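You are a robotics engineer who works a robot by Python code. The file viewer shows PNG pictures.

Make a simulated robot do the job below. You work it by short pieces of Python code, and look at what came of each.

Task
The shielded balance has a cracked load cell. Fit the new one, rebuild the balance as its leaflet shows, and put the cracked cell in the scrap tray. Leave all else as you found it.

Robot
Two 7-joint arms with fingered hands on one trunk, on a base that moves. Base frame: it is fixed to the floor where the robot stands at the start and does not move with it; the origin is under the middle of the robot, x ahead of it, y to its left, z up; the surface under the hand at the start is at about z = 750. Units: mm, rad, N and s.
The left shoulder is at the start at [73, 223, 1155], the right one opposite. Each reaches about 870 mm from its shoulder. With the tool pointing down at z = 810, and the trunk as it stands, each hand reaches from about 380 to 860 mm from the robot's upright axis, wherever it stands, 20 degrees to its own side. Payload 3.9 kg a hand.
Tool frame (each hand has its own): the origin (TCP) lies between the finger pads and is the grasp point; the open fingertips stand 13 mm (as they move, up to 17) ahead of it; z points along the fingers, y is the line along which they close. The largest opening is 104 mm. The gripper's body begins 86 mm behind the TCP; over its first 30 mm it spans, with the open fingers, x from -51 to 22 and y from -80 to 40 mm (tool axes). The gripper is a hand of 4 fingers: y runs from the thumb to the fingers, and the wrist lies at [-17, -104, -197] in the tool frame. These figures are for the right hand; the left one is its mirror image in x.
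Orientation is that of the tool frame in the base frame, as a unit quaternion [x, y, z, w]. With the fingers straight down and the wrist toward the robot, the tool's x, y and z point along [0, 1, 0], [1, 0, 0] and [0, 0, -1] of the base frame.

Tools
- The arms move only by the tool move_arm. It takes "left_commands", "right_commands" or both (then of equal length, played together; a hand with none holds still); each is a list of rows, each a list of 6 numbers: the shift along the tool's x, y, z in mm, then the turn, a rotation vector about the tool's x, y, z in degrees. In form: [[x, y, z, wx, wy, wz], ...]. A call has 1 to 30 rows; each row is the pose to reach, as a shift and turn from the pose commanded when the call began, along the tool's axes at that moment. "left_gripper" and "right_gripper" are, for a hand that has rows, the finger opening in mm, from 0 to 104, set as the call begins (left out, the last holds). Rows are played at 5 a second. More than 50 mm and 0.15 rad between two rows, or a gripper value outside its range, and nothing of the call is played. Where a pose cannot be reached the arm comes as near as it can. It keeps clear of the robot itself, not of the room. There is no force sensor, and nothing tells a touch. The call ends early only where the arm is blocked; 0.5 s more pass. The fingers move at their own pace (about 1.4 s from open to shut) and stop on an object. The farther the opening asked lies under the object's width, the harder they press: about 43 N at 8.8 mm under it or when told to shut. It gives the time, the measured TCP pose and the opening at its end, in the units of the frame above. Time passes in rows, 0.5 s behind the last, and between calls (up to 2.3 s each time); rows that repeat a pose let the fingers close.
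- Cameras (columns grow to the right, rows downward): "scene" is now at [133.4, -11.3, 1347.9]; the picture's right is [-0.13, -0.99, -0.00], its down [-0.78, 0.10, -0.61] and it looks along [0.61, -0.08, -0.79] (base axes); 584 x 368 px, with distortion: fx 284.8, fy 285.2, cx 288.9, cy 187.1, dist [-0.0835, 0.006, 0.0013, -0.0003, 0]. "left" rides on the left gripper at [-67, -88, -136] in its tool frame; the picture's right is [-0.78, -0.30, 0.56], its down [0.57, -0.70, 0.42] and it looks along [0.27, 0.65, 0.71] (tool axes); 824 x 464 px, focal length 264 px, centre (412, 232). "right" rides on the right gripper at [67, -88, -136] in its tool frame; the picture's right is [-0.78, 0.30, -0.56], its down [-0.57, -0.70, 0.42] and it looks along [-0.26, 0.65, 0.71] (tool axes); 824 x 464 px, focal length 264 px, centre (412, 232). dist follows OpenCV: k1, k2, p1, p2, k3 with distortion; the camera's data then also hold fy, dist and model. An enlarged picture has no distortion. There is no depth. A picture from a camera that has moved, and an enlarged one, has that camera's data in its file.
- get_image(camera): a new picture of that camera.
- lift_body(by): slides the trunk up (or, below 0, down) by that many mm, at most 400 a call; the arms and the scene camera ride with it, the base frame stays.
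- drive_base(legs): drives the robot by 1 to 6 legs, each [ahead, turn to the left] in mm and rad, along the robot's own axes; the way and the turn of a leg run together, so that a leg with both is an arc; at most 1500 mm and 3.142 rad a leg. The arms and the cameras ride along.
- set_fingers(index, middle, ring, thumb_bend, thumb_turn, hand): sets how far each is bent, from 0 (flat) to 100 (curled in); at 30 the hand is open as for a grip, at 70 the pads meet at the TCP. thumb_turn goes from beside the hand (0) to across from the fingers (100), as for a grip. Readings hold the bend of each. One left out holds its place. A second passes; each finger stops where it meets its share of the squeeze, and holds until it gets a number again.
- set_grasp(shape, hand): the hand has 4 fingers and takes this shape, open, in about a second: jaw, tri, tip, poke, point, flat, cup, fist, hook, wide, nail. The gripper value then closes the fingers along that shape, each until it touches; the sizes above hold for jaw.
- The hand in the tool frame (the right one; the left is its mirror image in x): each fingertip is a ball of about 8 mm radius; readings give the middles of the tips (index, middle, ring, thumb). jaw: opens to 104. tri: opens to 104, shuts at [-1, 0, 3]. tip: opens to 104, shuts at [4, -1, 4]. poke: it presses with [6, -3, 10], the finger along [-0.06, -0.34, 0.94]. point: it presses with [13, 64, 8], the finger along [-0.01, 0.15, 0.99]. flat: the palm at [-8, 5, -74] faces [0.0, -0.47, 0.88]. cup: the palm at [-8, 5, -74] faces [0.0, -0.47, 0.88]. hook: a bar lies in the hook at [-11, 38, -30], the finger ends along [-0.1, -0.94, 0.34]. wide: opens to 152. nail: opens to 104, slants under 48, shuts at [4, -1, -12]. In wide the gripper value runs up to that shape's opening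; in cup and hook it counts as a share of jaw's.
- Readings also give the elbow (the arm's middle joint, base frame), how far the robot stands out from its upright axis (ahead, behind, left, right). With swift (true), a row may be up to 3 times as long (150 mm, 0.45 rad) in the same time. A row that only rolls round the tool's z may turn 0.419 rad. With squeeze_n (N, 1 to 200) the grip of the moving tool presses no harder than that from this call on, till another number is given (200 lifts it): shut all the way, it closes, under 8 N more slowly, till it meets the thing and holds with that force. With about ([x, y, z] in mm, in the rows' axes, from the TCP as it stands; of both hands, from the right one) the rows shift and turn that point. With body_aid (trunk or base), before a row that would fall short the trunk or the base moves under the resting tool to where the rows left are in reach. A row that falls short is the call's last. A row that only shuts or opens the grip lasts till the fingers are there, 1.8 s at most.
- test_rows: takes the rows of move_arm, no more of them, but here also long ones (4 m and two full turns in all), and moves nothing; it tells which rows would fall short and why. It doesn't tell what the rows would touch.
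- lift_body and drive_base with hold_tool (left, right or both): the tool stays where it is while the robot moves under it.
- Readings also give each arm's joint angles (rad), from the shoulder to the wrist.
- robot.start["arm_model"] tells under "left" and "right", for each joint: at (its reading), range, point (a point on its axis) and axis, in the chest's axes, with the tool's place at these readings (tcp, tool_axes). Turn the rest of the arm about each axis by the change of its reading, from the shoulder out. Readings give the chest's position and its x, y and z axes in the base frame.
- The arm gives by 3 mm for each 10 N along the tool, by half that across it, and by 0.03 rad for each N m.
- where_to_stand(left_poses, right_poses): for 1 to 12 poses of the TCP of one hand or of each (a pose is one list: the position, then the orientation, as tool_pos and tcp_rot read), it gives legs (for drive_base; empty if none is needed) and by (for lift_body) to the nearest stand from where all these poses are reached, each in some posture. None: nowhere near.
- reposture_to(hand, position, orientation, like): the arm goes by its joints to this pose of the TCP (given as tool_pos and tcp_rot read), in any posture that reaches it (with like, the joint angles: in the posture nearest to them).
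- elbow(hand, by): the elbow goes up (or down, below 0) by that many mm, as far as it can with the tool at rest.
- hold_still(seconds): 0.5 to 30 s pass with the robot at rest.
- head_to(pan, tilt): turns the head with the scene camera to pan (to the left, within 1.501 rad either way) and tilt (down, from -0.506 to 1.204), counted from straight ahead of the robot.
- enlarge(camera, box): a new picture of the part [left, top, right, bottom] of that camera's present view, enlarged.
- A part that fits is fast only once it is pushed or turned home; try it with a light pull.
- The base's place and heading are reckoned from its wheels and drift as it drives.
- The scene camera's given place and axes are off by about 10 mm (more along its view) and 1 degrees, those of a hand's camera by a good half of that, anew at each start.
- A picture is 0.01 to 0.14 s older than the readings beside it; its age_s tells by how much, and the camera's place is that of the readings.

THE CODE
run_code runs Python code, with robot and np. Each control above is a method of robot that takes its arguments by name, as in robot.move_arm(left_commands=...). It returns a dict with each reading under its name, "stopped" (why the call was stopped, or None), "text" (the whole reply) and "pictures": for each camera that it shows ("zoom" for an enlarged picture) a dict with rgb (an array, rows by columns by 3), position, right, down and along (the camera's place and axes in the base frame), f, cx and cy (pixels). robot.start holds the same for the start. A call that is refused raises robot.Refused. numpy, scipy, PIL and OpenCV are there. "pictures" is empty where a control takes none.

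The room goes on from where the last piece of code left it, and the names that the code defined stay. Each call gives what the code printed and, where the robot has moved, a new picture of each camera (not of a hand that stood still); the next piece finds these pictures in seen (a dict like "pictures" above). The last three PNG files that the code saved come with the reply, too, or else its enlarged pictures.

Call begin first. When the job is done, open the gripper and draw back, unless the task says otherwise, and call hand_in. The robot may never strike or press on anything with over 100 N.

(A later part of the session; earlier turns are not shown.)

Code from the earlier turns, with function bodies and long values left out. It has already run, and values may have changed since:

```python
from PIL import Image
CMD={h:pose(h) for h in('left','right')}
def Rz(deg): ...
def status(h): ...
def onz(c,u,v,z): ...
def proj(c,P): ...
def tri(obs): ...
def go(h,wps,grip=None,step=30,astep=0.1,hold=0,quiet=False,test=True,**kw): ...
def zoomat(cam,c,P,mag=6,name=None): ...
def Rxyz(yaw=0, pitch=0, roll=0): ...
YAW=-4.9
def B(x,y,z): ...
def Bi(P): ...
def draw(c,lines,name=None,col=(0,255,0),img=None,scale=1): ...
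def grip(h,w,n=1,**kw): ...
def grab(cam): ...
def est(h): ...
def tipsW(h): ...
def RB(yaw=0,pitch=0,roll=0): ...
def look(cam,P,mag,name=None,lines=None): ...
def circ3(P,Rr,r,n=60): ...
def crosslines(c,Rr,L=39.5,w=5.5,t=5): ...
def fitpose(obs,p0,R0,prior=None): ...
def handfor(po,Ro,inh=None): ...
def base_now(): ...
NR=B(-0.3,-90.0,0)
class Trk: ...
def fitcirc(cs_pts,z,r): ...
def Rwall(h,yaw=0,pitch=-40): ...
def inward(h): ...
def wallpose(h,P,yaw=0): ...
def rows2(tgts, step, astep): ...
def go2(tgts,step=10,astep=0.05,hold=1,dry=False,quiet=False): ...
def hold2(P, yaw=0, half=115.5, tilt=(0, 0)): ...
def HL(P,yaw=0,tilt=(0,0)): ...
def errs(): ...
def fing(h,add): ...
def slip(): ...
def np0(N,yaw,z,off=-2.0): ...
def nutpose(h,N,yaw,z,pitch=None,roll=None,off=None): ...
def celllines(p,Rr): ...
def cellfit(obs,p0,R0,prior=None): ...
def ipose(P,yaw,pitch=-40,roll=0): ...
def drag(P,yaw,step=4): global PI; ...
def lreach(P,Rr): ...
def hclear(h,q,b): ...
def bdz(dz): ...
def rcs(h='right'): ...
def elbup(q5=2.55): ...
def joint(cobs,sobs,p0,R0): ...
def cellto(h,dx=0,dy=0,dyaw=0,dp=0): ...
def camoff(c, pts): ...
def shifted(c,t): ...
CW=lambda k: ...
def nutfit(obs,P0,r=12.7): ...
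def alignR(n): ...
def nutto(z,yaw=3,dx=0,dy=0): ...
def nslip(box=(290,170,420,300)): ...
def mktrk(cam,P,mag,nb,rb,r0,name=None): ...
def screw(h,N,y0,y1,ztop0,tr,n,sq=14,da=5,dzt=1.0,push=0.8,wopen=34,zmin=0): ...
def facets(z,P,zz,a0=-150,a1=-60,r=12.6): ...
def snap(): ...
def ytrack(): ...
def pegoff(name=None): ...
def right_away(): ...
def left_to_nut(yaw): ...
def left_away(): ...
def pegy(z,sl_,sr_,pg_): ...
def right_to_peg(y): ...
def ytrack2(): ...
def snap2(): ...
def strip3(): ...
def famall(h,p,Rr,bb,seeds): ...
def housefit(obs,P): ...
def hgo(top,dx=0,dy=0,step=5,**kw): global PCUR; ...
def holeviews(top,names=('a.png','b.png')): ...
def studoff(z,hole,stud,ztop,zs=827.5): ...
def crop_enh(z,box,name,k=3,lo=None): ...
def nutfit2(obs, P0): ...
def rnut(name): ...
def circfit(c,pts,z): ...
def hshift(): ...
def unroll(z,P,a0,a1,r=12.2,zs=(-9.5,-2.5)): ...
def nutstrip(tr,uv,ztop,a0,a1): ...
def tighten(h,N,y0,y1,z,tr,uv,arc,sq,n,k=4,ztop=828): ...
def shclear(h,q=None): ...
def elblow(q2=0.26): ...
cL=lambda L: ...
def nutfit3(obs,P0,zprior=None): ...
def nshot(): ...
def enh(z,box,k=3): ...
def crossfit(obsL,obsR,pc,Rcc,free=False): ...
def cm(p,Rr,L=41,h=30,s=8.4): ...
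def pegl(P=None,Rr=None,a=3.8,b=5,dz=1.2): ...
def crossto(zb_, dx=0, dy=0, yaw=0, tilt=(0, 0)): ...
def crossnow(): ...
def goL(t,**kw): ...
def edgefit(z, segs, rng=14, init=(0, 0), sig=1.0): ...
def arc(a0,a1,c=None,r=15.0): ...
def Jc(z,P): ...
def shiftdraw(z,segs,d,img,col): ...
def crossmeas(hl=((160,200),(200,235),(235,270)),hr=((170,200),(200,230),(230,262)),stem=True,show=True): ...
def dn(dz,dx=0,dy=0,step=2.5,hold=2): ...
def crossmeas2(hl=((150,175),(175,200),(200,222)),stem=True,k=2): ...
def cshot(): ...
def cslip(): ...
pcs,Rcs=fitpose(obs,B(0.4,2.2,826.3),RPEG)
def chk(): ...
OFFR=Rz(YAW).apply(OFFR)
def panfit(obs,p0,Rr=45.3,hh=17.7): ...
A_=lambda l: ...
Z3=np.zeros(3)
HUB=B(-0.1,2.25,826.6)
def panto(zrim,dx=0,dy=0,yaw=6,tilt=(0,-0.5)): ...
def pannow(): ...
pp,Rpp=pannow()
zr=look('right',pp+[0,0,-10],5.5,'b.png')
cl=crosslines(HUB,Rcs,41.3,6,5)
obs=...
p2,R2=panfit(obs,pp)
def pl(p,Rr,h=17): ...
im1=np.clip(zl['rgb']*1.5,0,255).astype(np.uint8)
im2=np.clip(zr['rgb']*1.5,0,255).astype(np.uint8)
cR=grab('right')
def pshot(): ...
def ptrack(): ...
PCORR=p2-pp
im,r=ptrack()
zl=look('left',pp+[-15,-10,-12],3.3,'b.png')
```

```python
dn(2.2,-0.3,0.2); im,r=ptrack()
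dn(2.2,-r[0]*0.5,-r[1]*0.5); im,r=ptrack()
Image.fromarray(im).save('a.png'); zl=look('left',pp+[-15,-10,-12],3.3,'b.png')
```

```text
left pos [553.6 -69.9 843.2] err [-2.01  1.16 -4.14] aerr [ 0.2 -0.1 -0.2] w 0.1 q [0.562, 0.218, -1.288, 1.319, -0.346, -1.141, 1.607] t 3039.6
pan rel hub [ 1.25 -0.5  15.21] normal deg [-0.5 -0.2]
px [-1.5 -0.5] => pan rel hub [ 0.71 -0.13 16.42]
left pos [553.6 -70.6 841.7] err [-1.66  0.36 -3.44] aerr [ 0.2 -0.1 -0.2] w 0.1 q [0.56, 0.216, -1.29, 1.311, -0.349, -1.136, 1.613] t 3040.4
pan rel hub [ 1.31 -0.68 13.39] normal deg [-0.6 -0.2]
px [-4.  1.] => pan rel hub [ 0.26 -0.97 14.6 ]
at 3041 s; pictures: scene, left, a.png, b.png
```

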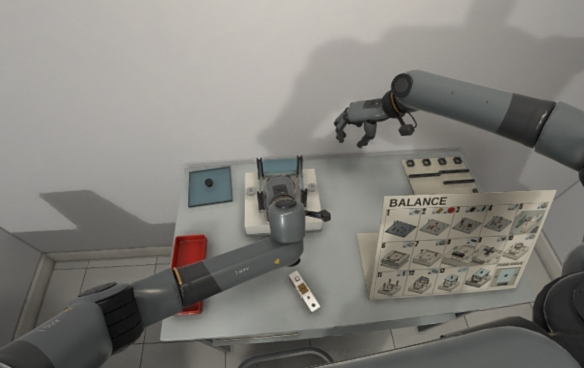

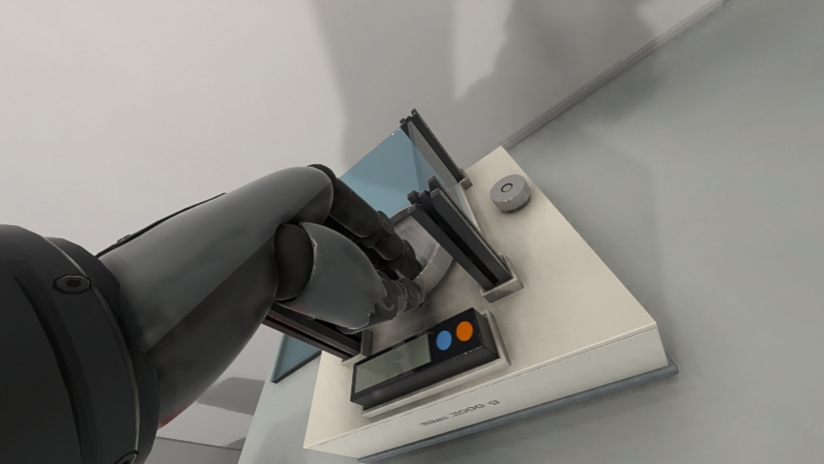

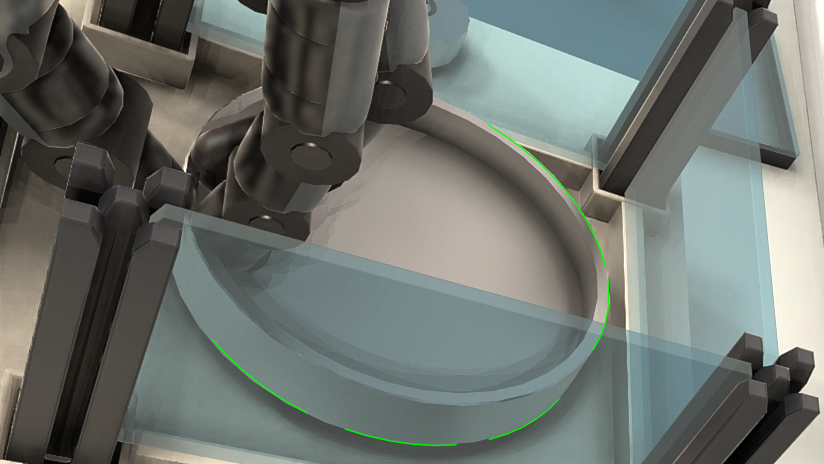

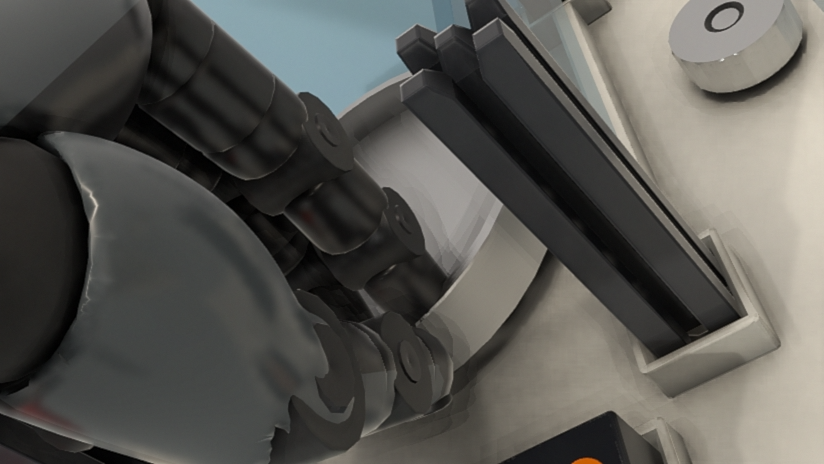

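```python
dn(1.5,0,0.5); im0,r=ptrack()
grip('left',18,n=3); z1=pshot()
dn(-18,step=4,hold=0); dn(-50,-8,0,step=10,hold=0); dn(-50,-10,0,step=15,hold=1)
zr=pshot(); zl=look('left',HUB+[0,0,10],3,'b.png')
Image.fromarray(np.vstack([im0,np.clip(z1['rgb']*1.5,0,255).astype(np.uint8)])).save('c.png'); Image.fromarray(np.clip(zr['rgb']*1.3,0,255).astype(np.uint8)).save('a.png')
```

```text
left pos [552.8 -69.6 839.3] err [-2.5   0.87 -4.34] aerr [ 0.2 -0.2 -0.1] w 0.1 q [0.557, 0.216, -1.292, 1.311, -0.354, -1.133, 1.614] t 3041.2
pan rel hub [ 0.37  0.38 10.74] normal deg [-0.7 -0.2]
px [-5.5 -3. ] => pan rel hub [-1.05  1.15 11.95]
left pos [551.5 -70.6 856.2] err [-3.8  -0.13 -5.44] aerr [ 0.1 -0.2 -0.2] w 16.4 q [0.56, 0.229, -1.269, 1.368, -0.339, -1.171, 1.576] t 3044.3
left pos [544.5 -69.8 908.7] err [-2.83 -0.02 -2.94] aerr [ 0.1 -0.2 -0.2] w 16.4 q [0.565, 0.272, -1.229, 1.553, -0.291, -1.297, 1.485] t 3045.9
left pos [533.1 -69.4 957.1] err [-4.26 -0.47 -4.54] aerr [ 0.2 -0.2 -0.1] w 16.4 q [0.579, 0.298, -1.194, 1.71, -0.255, -1.421, 1.414] t 3047.3
at 3047 s; pictures: scene, left, b.png, c.png, a.png
```

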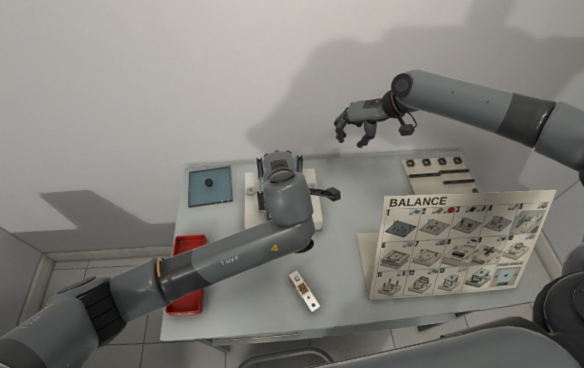

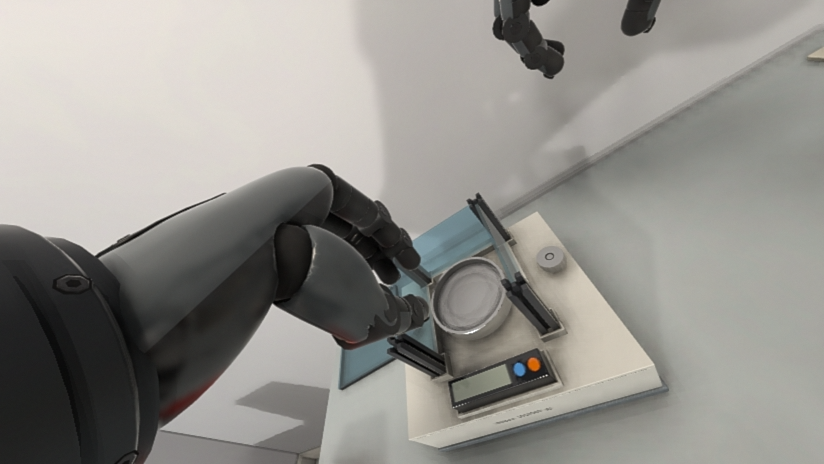

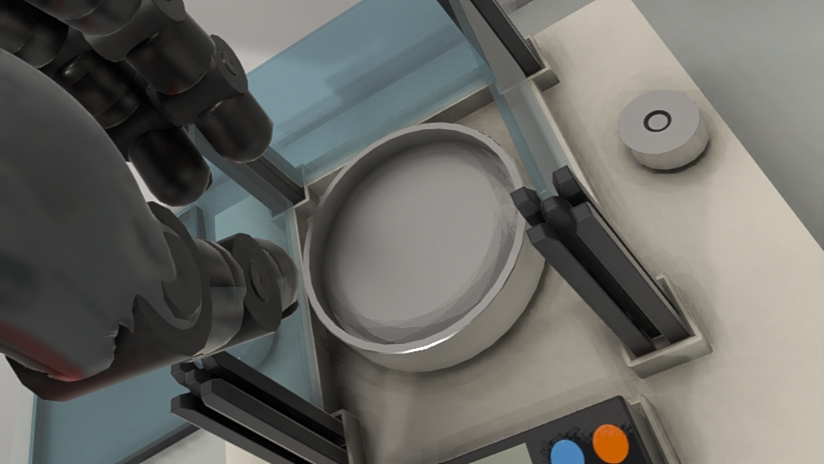

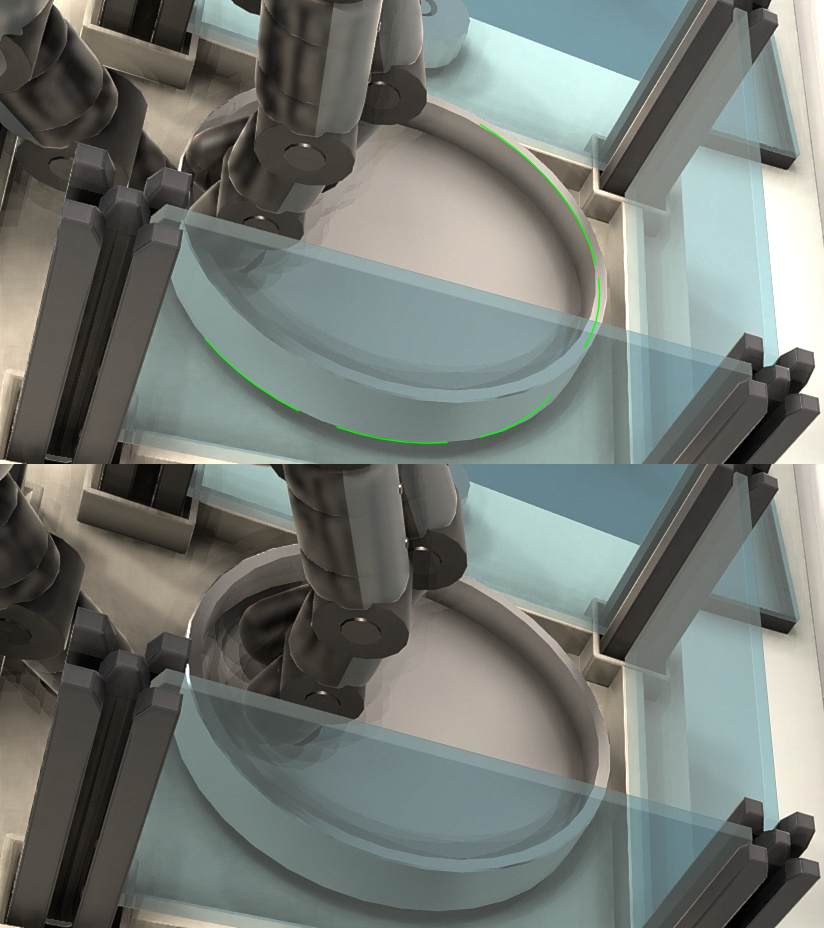

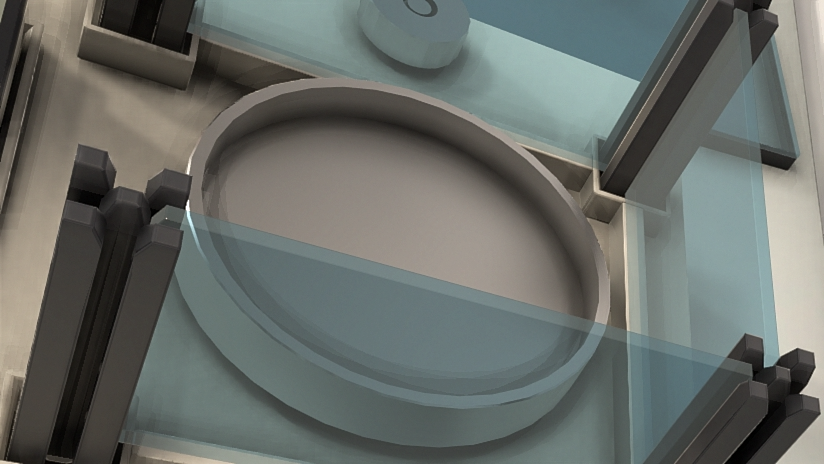

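```python
obs=[(zr,OFFR,0,A_([(190,160),(210,122),(250,93),(300,79),(350,77),(410,88),(470,113),(530,153),(575,200),(602,250),(610,300),(598,348),(560,385),(500,405),(430,406),(360,388),(300,358),(240,310),(200,250)])),
(zr,OFFR,1,A_([(180,290),(215,343),(270,393),(340,430),(410,446),(480,445),(530,430)])),
(zl,Z3,0,A_([(304,250),(312,205),(335,175),(380,138),(430,122),(475,128),(510,155),(525,235),(505,280),(470,320),(420,350),(380,353),(345,343),(315,310)])),
(zl,Z3,1,A_([(544,270),(520,320),(480,353),(420,372),(380,366)]))]
p3,R3=panfit(obs,HUB+[0,0,13],hh=16.6); print(Bi(p3), proj(zl,[NR[0],NR[1],827]))
im1=np.clip(zl['rgb']*1.3,0,255).astype(np.uint8); im2=np.clip(zr['rgb']*1.3,0,255).astype(np.uint8)
Image.fromarray(np.vstack([draw(zl,pl(p3,R3,16.6),img=im1),draw(zr,pl(p3+OFFR,R3,16.6),img=im2)])).save('c.png')
```

```text
[-0.  0. -0. -0.  0.  1. -0. -1. -0. -1. -1.  1. -0. -1.  0.  1.  1.  2.  0.  1. -2. -1.  0. -1.  1.  4. -0.  5.  1.  0.  0.  0. -0. -1. -3. -3.  1.  0.  1.
 -1.  0.  2. -0.  0.  1.  4.  0.]
tilt [ 0.51 -0.05] dims [0.62 0.13]
[  0.93   3.68 838.56] [665.24 124.5 ]
at 3047 s; pictures: c.png
```

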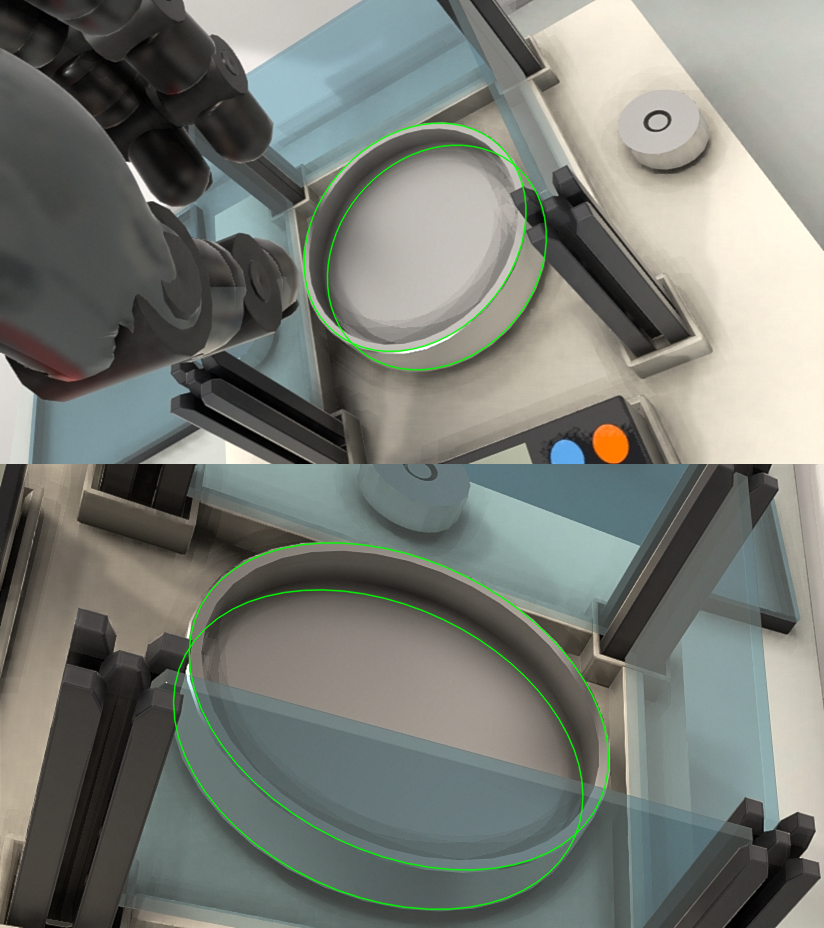

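```python
go('left',[([560,40,985],RB(-10,8)),([620,150,950],RB(-25,0))],grip=46); 
go('left',([630,185,870],RB(-25,0)),hold=1); print(shclear('left'))
def lidlines(P,Rr,a=69,top=0,sk=10,kn=19.5):
    sq=lambda s,z:[np.array(P)+Rr.apply([i*s,j*s,z]) for i,j in[(1,1),(1,-1),(-1,-1),(-1,1),(1,1)]]
    return [sq(a,0),sq(a,-sk),circ3(np.array(P)+Rr.apply([0,0,kn]),Rr,12.5)]
PL=np.array([695,152,760.]); 
zl=look('left',PL,1.8,'a.png'); zs=look('scene',PL,6,'b.png')
Image.fromarray(draw(zl,lidlines(PL,Rz(YAW)))).save('c.png')
```

```text
left pos [615.5 148.9 946.9] err [-4.5 -1.1 -3.1] aerr [-0.  -0.  -0.3] w 43.2 q [0.675, 0.932, -0.977, 1.756, 0.799, -0.827, 0.476] t 3049.7
left pos [626.3 184.8 865. ] err [-3.7 -0.2 -5. ] aerr [ 0.2 -0.  -0.1] w 43.2 q [0.634, 0.855, -1.042, 1.513, 0.819, -0.632, 0.349] t 3051.0
[('upper', 505), ('elb', 406), ('fore', 218), ('barrel', 220), ('wrist', 208), ('palm', 168), ('cam', 179)]
at 3051 s; pictures: scene, left, a.png, b.png, c.png
```

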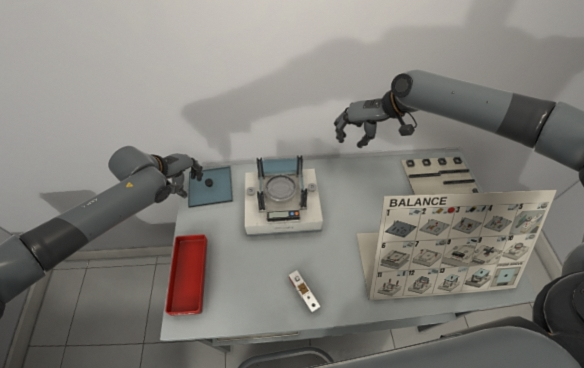

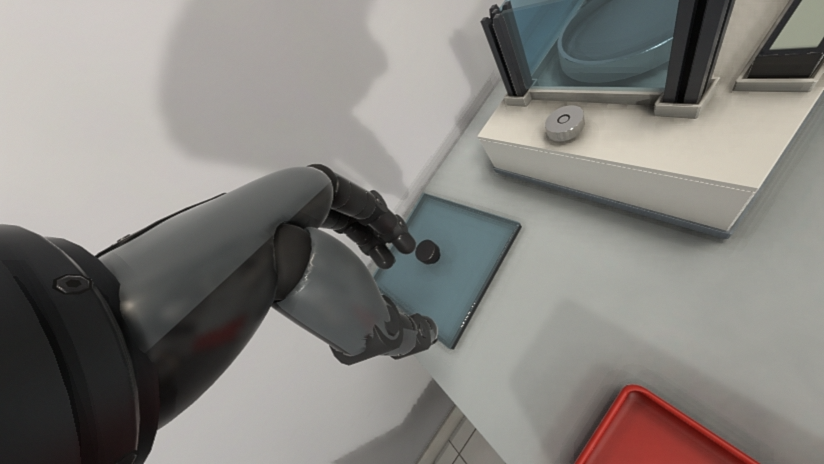

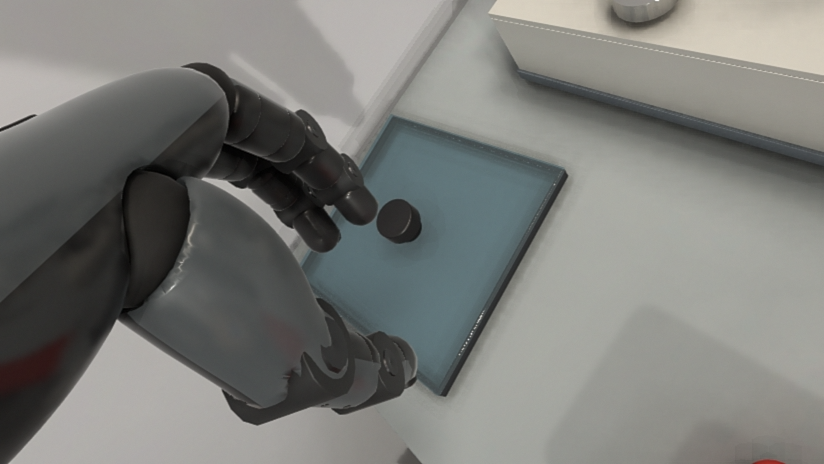

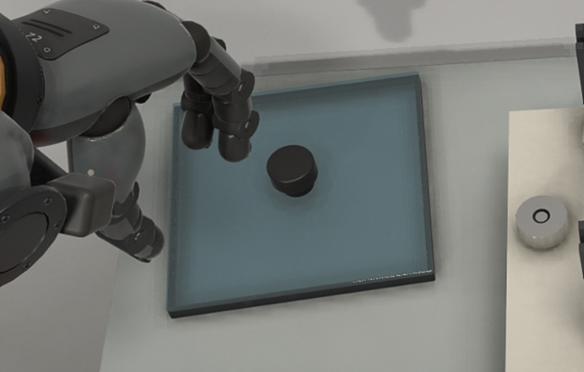

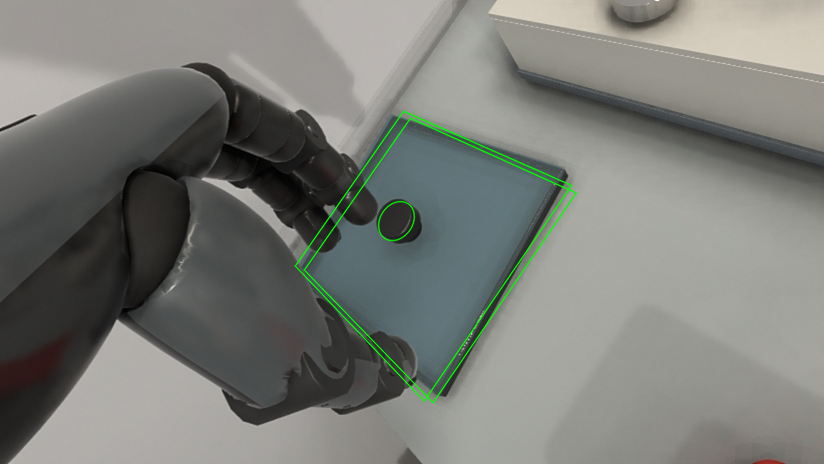

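```python
obs=[(zl,(69,-69,0),391,117),(zl,(-69,-69,0),563,170),(zl,(-69,69,0),440,391),(zl,(-69,-69,-10),569,175),(zl,(-69,69,-10),446,396),(zl,(0,0,19.5),395,218)]
pL,RL0=fitpose(obs,PL,Rz(0),prior=[20,20,0.3,0.1,0.1,20]); print(pL,RL0.as_euler('xyz',degrees=True))
print([onz(zl,*a,760).round(1) for a in((391,117),(563,170),(440,391))],onz(zl,395,218,779.5))
print([onz(zs,*a,760).round(1) for a in((417,72),(433,270),(168,310))],onz(zs,291,163,779.5))
kn=onz(zl,395,218,779.5); RLg=Rxyz(-25,0)
go('left',([kn[0]+3,kn[1],835],RLg),hold=1); DL=CMD['left'][0]-est('left')[0]
go('left',(np.array([kn[0],kn[1],797])+DL,RLg),step=10,hold=1); print(est('left')[0]-kn)
zl=look('left',kn,3,'a.png',lidlines(pL,RL0)+[[t] for t in tipsW('left')]); zs=look('scene',kn,6,'b.png'); print(np.array(tipsW('left'))-kn)
```

```text
fit res px [ 0. -2.  0. -2. -1.  3. -1.  1.  1. -0. -0.  0.]
[697.33 150.98 759.77] [ 0.03 -0.    0.84]
[array([766.1,  84.6, 760. ]), array([628.8,  82.4, 760. ]), array([627.4, 217.3, 760. ])] [696.81 150.84 779.5 ]
[array([766.2,  82. , 760. ]), array([629. ,  80.1, 760. ]), array([627. , 218.2, 760. ])] [697.5  149.76 779.5 ]
left pos [697.7 152.3 830.7] err [-2.11  1.46 -4.3 ] aerr [ 0.5  0.1 -0.3] w 43.5 q [0.801, 0.541, -1.082, 1.026, 0.88, -0.576, 0.278] t 3052.0
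left pos [694.9 152.7 799. ] err [-3.54  2.95 -2.31] aerr [ 0.4 -0.  -0.3] w 43.5 q [0.799, 0.461, -1.101, 0.885, 0.909, -0.499, 0.218] t 3053.2
[-1.69  1.66 19.76]
[[ 21.53 -19.87  14.53]
 [ 31.24  -2.12  15.56]
 [  4.19  31.9   73.97]
 [-31.03  15.42  16.92]]
at 3053 s; pictures: scene, left, a.png, b.png
```

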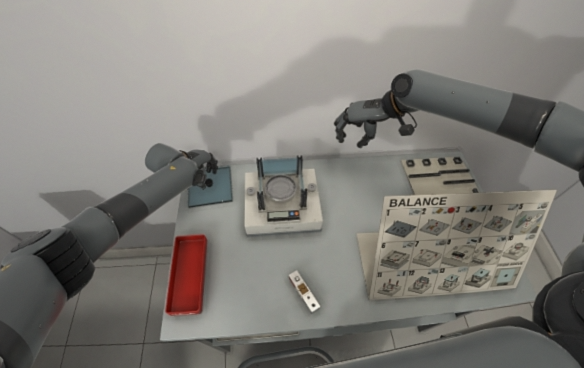

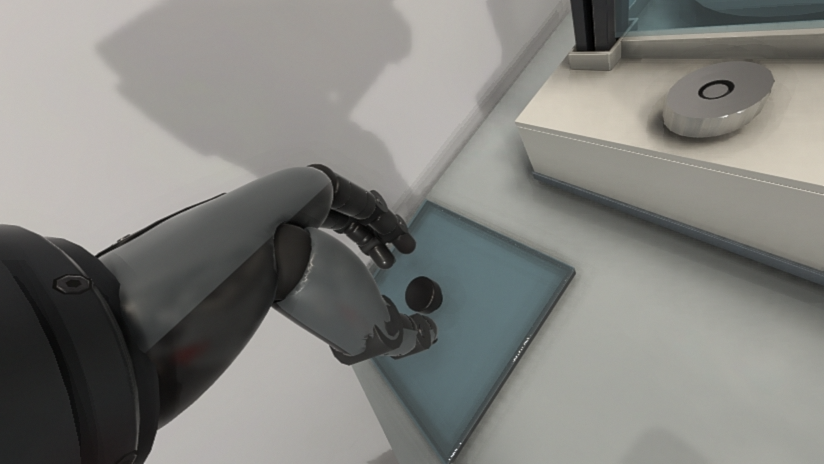

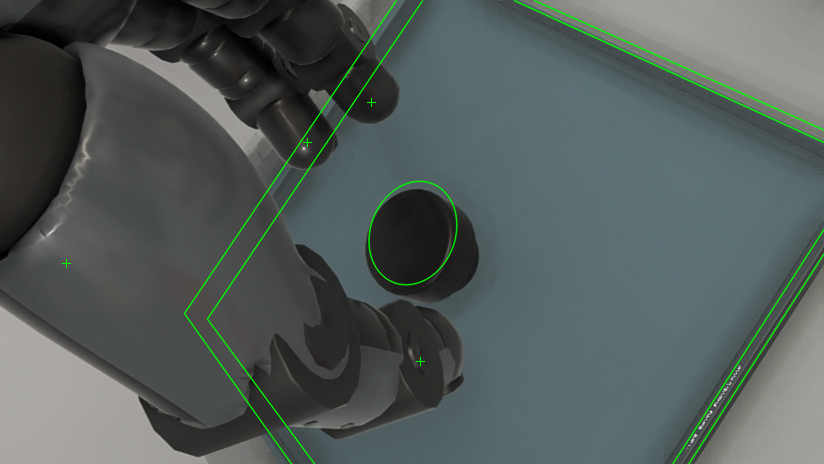

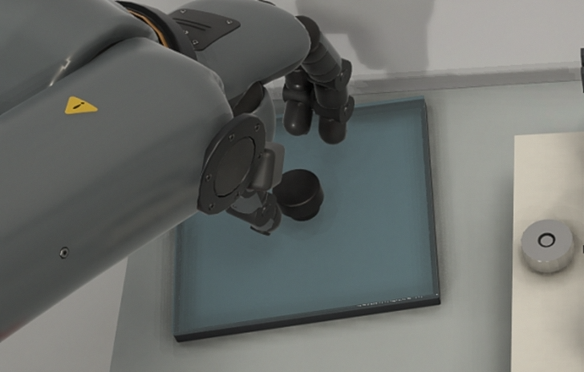

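```python
kn=onz(zl,408.5,241,779.5); print(kn)
e=kn-est('left')[0]; print(e)
go('left',(CMD['left'][0]+[e[0],e[1],e[2]+5],None),step=5,hold=1)
e=kn+[0,0,-3.2]-est('left')[0]; print(e)
go('left',(CMD['left'][0]+[e[0]*.6,e[1]*.6,e[2]],None),step=4,hold=1); print(est('left')[0]-kn)
grip('left',0,squeeze_n=18); grip('left',0,n=2); status('left')
zl=look('left',kn,3,'a.png')
go('left',(CMD['left'][0]+[-2,0,12],None),step=3); go('left',(CMD['left'][0]+[-10,0,30],None),step=8,hold=2)
zs=look('scene',kn+[0,0,20],6,'b.png')
```

```text
[696.35 153.08 779.5 ]
[  1.22   0.58 -19.76]
left pos [698.6 150.9 785.4] err [-1.06  0.58 -1.15] aerr [ 0.3 -0.1 -0.3] w 43.5 q [0.817, 0.405, -1.114, 0.773, 0.976, -0.459, 0.143] t 3054.2
[-2.18  1.99 -8.56]
left pos [695.  152.5 774.4] err [-3.35  0.98 -3.59] aerr [ 0.4 -0.  -0.2] w 43.5 q [0.815, 0.38, -1.117, 0.731, 0.993, -0.436, 0.117] t 3055.1
[-1.53 -0.28 -4.6 ]
left pos [694.9 152.6 774.6] err [-3.45  1.08 -3.39] aerr [ 0.3 -0.1 -0.2] w 15.2 q [0.815, 0.382, -1.117, 0.733, 0.993, -0.436, 0.119] t 3057.2
left pos [694.1 151.2 786.6] err [-2.25 -0.32 -3.39] aerr [ 0.4 -0.  -0.2] w 15.2 q [0.794, 0.433, -1.101, 0.836, 0.922, -0.475, 0.192] t 3058.7
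left pos [684.3 153.3 817.8] err [-2.05  1.78 -2.19] aerr [ 0.4 -0.  -0.2] w 15.3 q [0.756, 0.557, -1.089, 1.07, 0.813, -0.559, 0.333] t 3060.1
at 3060 s; pictures: scene, left, a.png, b.png
```

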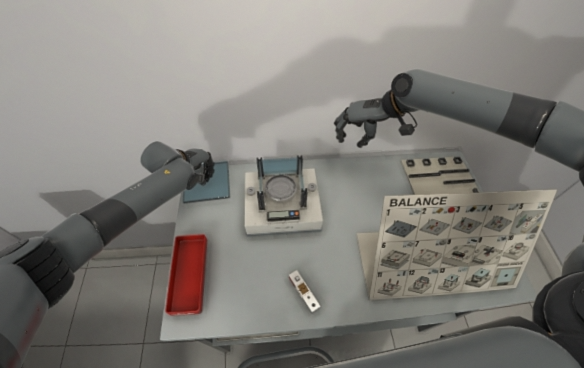

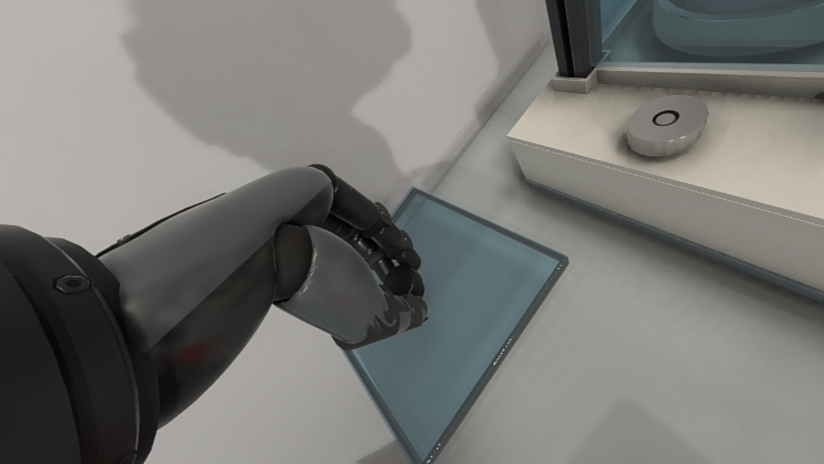

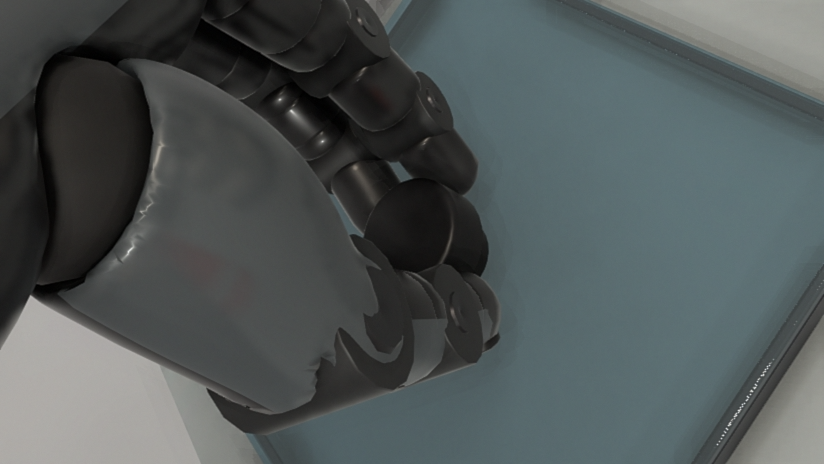

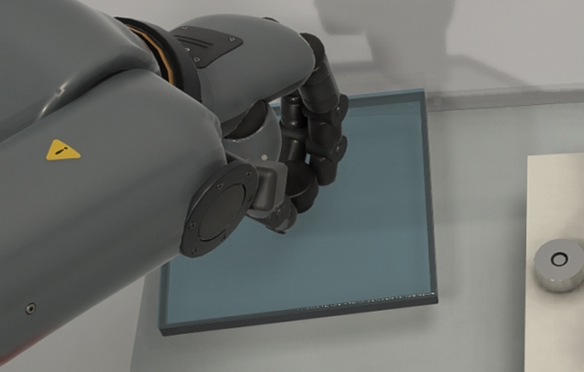

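```python
go('left',([650,150,900],RLg),step=15)
go('left',([635,140,975],RLg),step=15)
go('left',(B(0,0,965)+[3,0,3],Rxyz(-30.7,0)),step=18,hold=2); print(shclear('left'))
ph,Rh=est('left'); pl0=ph+[0,0,-15]
zl=look('left',pl0+[-20,-20,0],1.4,'a.png'); zr=look('right',B(0,-10,915),2.2,'b.png'); zs=look('scene',B(0,0,920),5,'c.png')
```

```text
left pos [645.8 149.9 897. ] err [-4.2 -0.1 -3. ] aerr [ 0.4 -0.  -0.2] w 15.1 q [0.686, 0.785, -1.011, 1.525, 0.714, -0.764, 0.511] t 3061.9
left pos [631.6 138.7 972.5] err [-3.4 -1.3 -2.5] aerr [ 0.4 -0.  -0.2] w 14.7 q [0.724, 0.892, -0.958, 1.744, 0.761, -0.92, 0.578] t 3063.5
left pos [593.5 -69.6 962.4] err [-6.77  1.4  -5.6 ] aerr [ 0.5 -0.2 -0.2] w 14.8 q [0.862, 0.435, -1.126, 1.588, 0.511, -1.066, 0.782] t 3066.5
[('upper', 384), ('elb', 288), ('fore', 203), ('barrel', 203), ('wrist', 155), ('palm', 119), ('cam', 189)]
at 3066 s; pictures: scene, left, a.png, b.png, c.png
```

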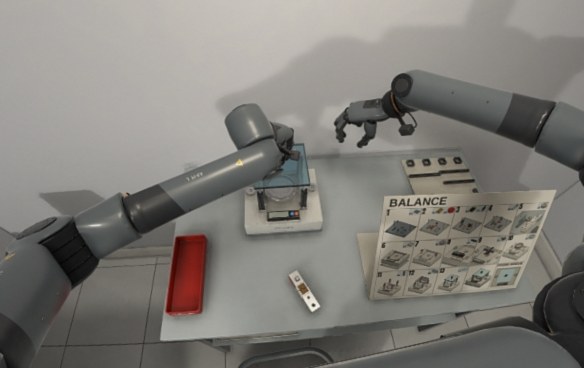

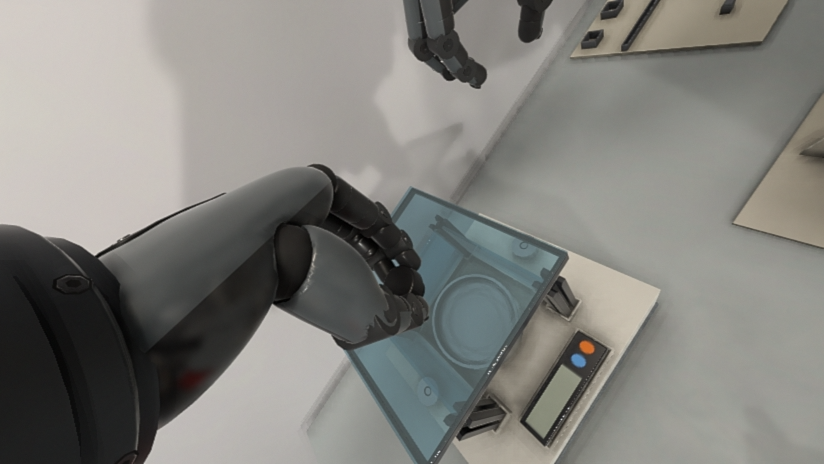

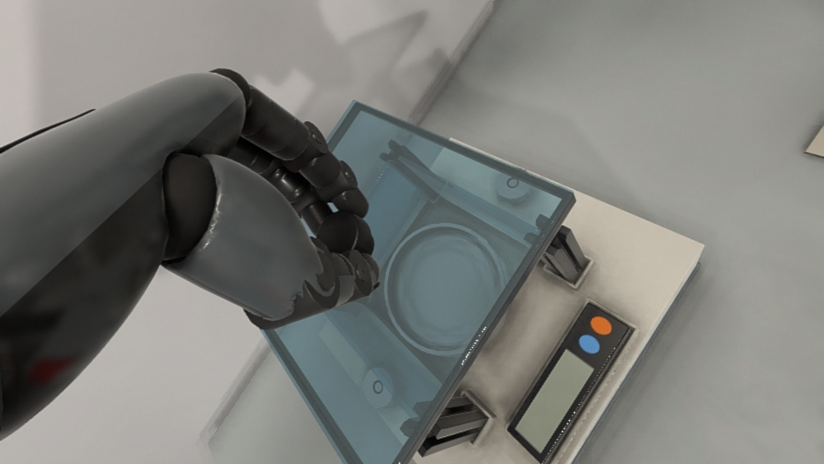

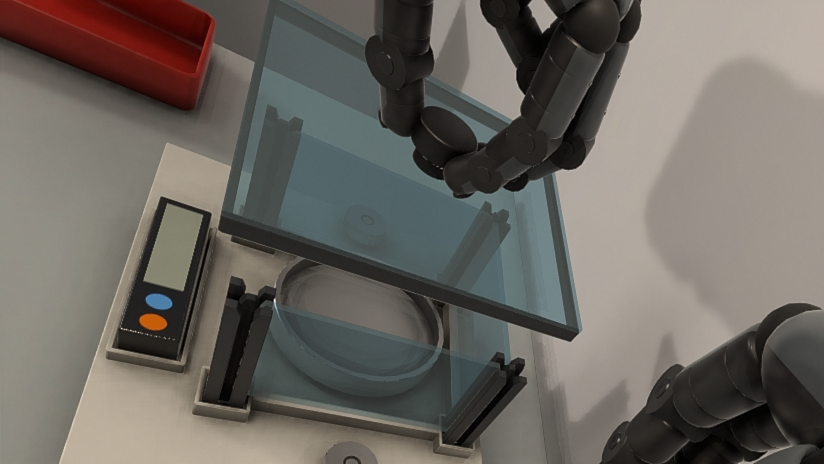

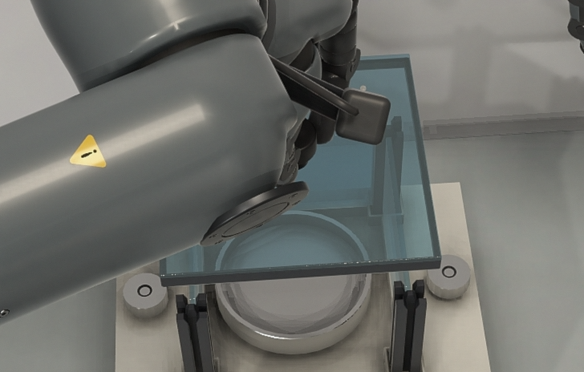

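```python
zr_=shifted(zr,OFFR)
obs=[(zr_,(-69,-69,0),221,212),(zr_,(-69,-69,-10),218,230),(zr_,(69,-69,0),582,330),(zr_,(69,-69,-10),571,342),(zl,(69,-69,0),354,100),(zl,(-69,-69,0),572,193),(zl,(-69,-69,-10),577,203)]
# scene camera: calibrate on the two nuts
ts,res=camoff(zs,[(B(0.3,90.6,827),145,290),(B(-0.3,-89.4,827),448,272)]); print(ts,res); zs_=shifted(zs,ts)
obs+=[(zs_,(-69,69,0),160,276),(zs_,(-69,69,-10),162,284),(zs_,(-69,-69,0),440,260),(zs_,(-69,-69,-10),441,268),(zs_,(69,-69,0),409,55)]
pL,RLd=fitpose(obs,pl0,Rz(YAW)); print(Bi(pL),(Rz(YAW).inv()*RLd).as_euler('xyz',degrees=True))
for n,a in (('FR',(251,298)),('RR',(508,369)),('FL',(283,122)),('RL',(495,214))): print(n,Bi(onz(zr_,*a,895)).round(1))
for n,a in (('FL',(191,309)),('FR',(409,295))): print(n,Bi(onz(zs_,*a,895)).round(1))
P,res=tri([(zr_,251,298),(zs_,409,295)]); print(Bi(P),res)
INL=(Rh.inv().apply(pL-ph),Rh.inv()*RLd); print(INL[0])
Image.fromarray(np.vstack([draw(zl,lidlines(pL,RLd)),draw(zr_,lidlines(pL,RLd))])).save('a.png'); draw(zs_,lidlines(pL,RLd),'b.png');
```

```text
[ 1.9  -1.62  0.73] [-1.  1.  0. -0.]
fit res px [ 1. -2.  0.  2. -0. -0. -1.  1. -0.  2.  3.  4.  1.  3.  2. -2.  2.  1.  1. -5. -1. -1.  0. -5.]
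[ -2.53   0.67 946.15] [ 0.17 -0.46  0.23]
FR [-57.  -57.3 895. ]
RR [ 56.8 -57.8 895. ]
FL [-57.5  60.1 895. ]
RL [ 57.6  60.8 895. ]
FL [-59.8  58.9 895. ]
FR [-60.1 -56.1 895. ]
[-57.6  -56.02 892.68] [0.91 0.91]
[ 1.05  0.64 16.27]
at 3066 s; pictures: a.png, b.png
```

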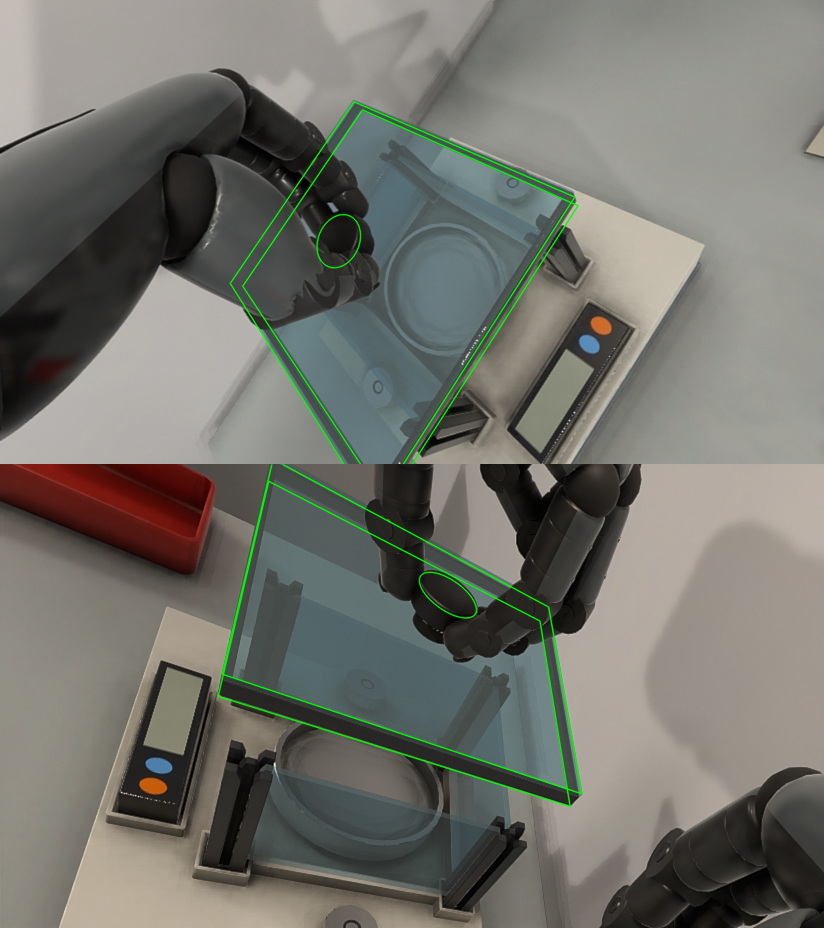

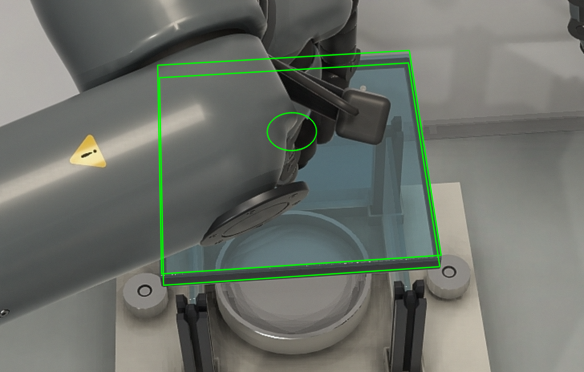

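```python
LC=B(-0.2,1.3,900)
def lidto(z,dx=0,dy=0,yaw=0): return handfor(np.array([LC[0],LC[1],z])+Rz(YAW).apply([dx,dy,0]),Rz(YAW+yaw),INL)
def lidnow():
    ph,Rh=est('left'); Ro=Rh*INL[1]; pc=ph+Rh.apply(INL[0]); print('lid rel seat',(Bi(pc)-Bi(LC)).round(2),(Rz(YAW).inv()*Ro).as_euler('xyz',degrees=True).round(1)); return pc,Ro
DL=np.array([5.0,-1,4.2])
goL(lidto(925),step=7,hold=1); lidnow(); DL=0.5*DL+0.5*(CMD['left'][0]-est('left')[0])
goL(lidto(912),step=4,hold=2); pL,RLd=lidnow()
zr=look('right',B(0,-57,895),3.6,'a.png'); zs=look('scene',B(-57,0,895),7,'b.png'); zl=look('left',B(-50,0,900),1.6,'c.png')
```

```text
left pos [596.5 -71.5 939.4] err [-4.65 -0.16 -6.07] aerr [ 0.  -0.3 -0.2] w 14.8 q [0.846, 0.412, -1.145, 1.527, 0.496, -1.012, 0.768] t 3067.8
lid rel seat [ 0.28 -1.99 23.48] [ 0.2 -0.3 -0.2]
left pos [596.9 -70.3 929.3] err [-4.24  0.02 -3.94] aerr [ 0.  -0.3 -0.2] w 14.8 q [0.836, 0.405, -1.152, 1.504, 0.485, -0.99, 0.766] t 3069.2
lid rel seat [ 0.84  0.35 12.95] [ 0.1 -0.3 -0.2]
at 3069 s; pictures: scene, left, a.png, b.png, c.png
```

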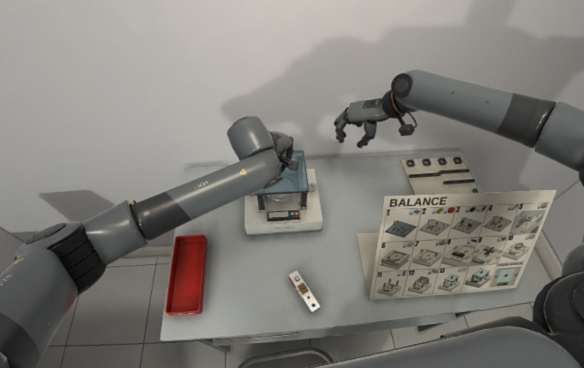

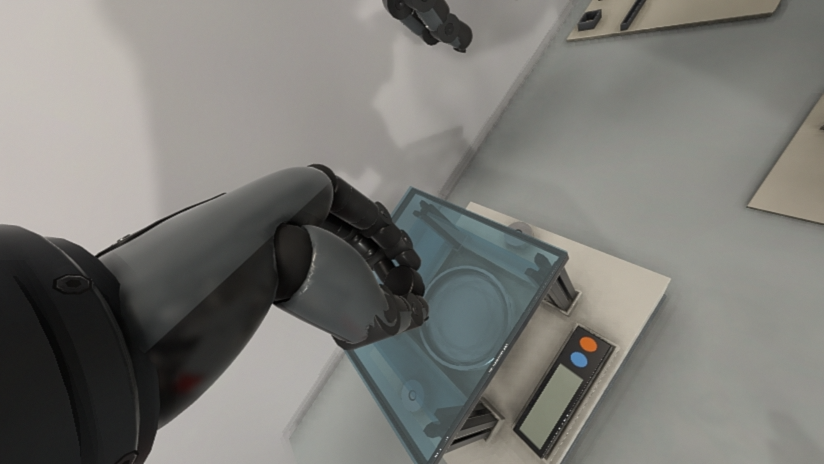

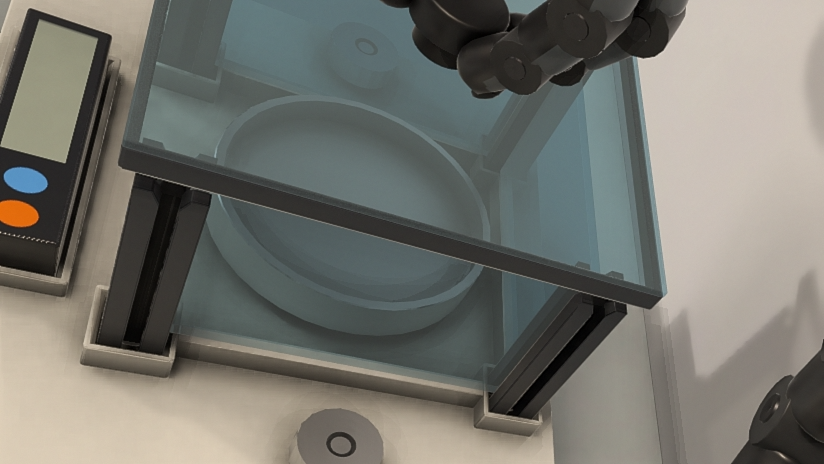

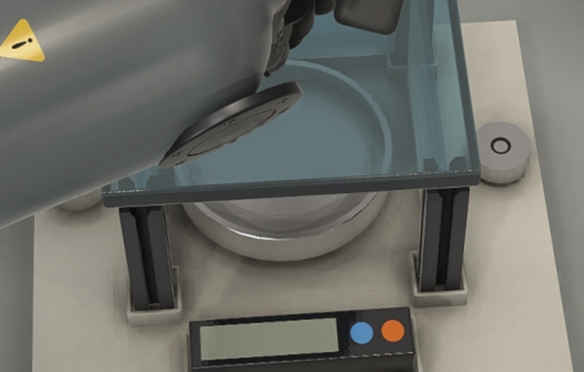

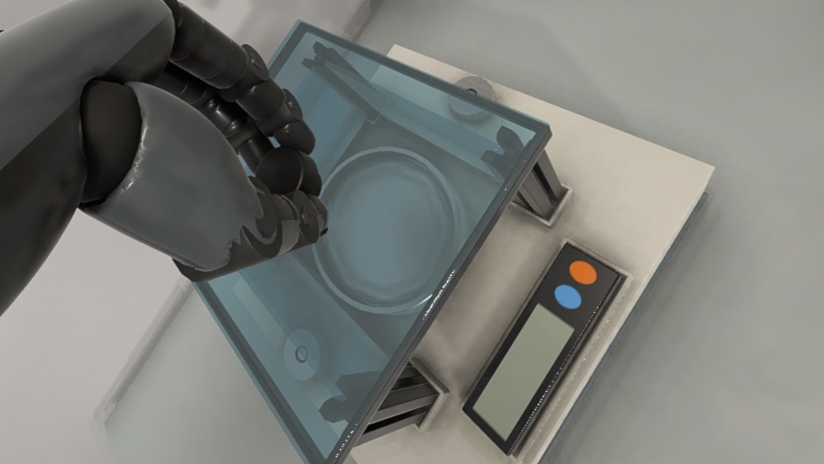

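```python
dn(4,-0.5,-1.2); lidnow()
dn(4); lidnow()
zr=look('right',B(0,-57,895),3.6,'a.png'); zs=look('scene',B(-57,0,895),7,'b.png')
dn(3); pL,RLd=lidnow()
zr=look('right',B(0,-57,895),3.6,'c.png')
```

```text
left pos [596.7 -71.9 926.4] err [-3.84 -0.42 -2.84] aerr [ 0.  -0.3 -0.2] w 14.8 q [0.833, 0.396, -1.155, 1.492, 0.478, -0.983, 0.768] t 3070.1
lid rel seat [ 0.78 -1.38  9.73] [ 0.1 -0.3 -0.2]
left pos [598.7 -71.2 921.4] err [-1.84  0.28 -3.84] aerr [ 0.  -0.3 -0.2] w 14.8 q [0.831, 0.391, -1.159, 1.477, 0.475, -0.97, 0.766] t 3071.0
lid rel seat [ 2.69 -1.55  5.1 ] [ 0.1 -0.3 -0.2]
left pos [596.5 -72.7 918.7] err [-4.04 -1.22 -3.54] aerr [ 0.  -0.3 -0.2] w 14.8 q [0.826, 0.389, -1.161, 1.475, 0.469, -0.967, 0.768] t 3071.9
lid rel seat [ 0.46 -1.88  2.31] [ 0.2 -0.3 -0.2]
at 3072 s; pictures: scene, left, a.png, b.png, c.png
```

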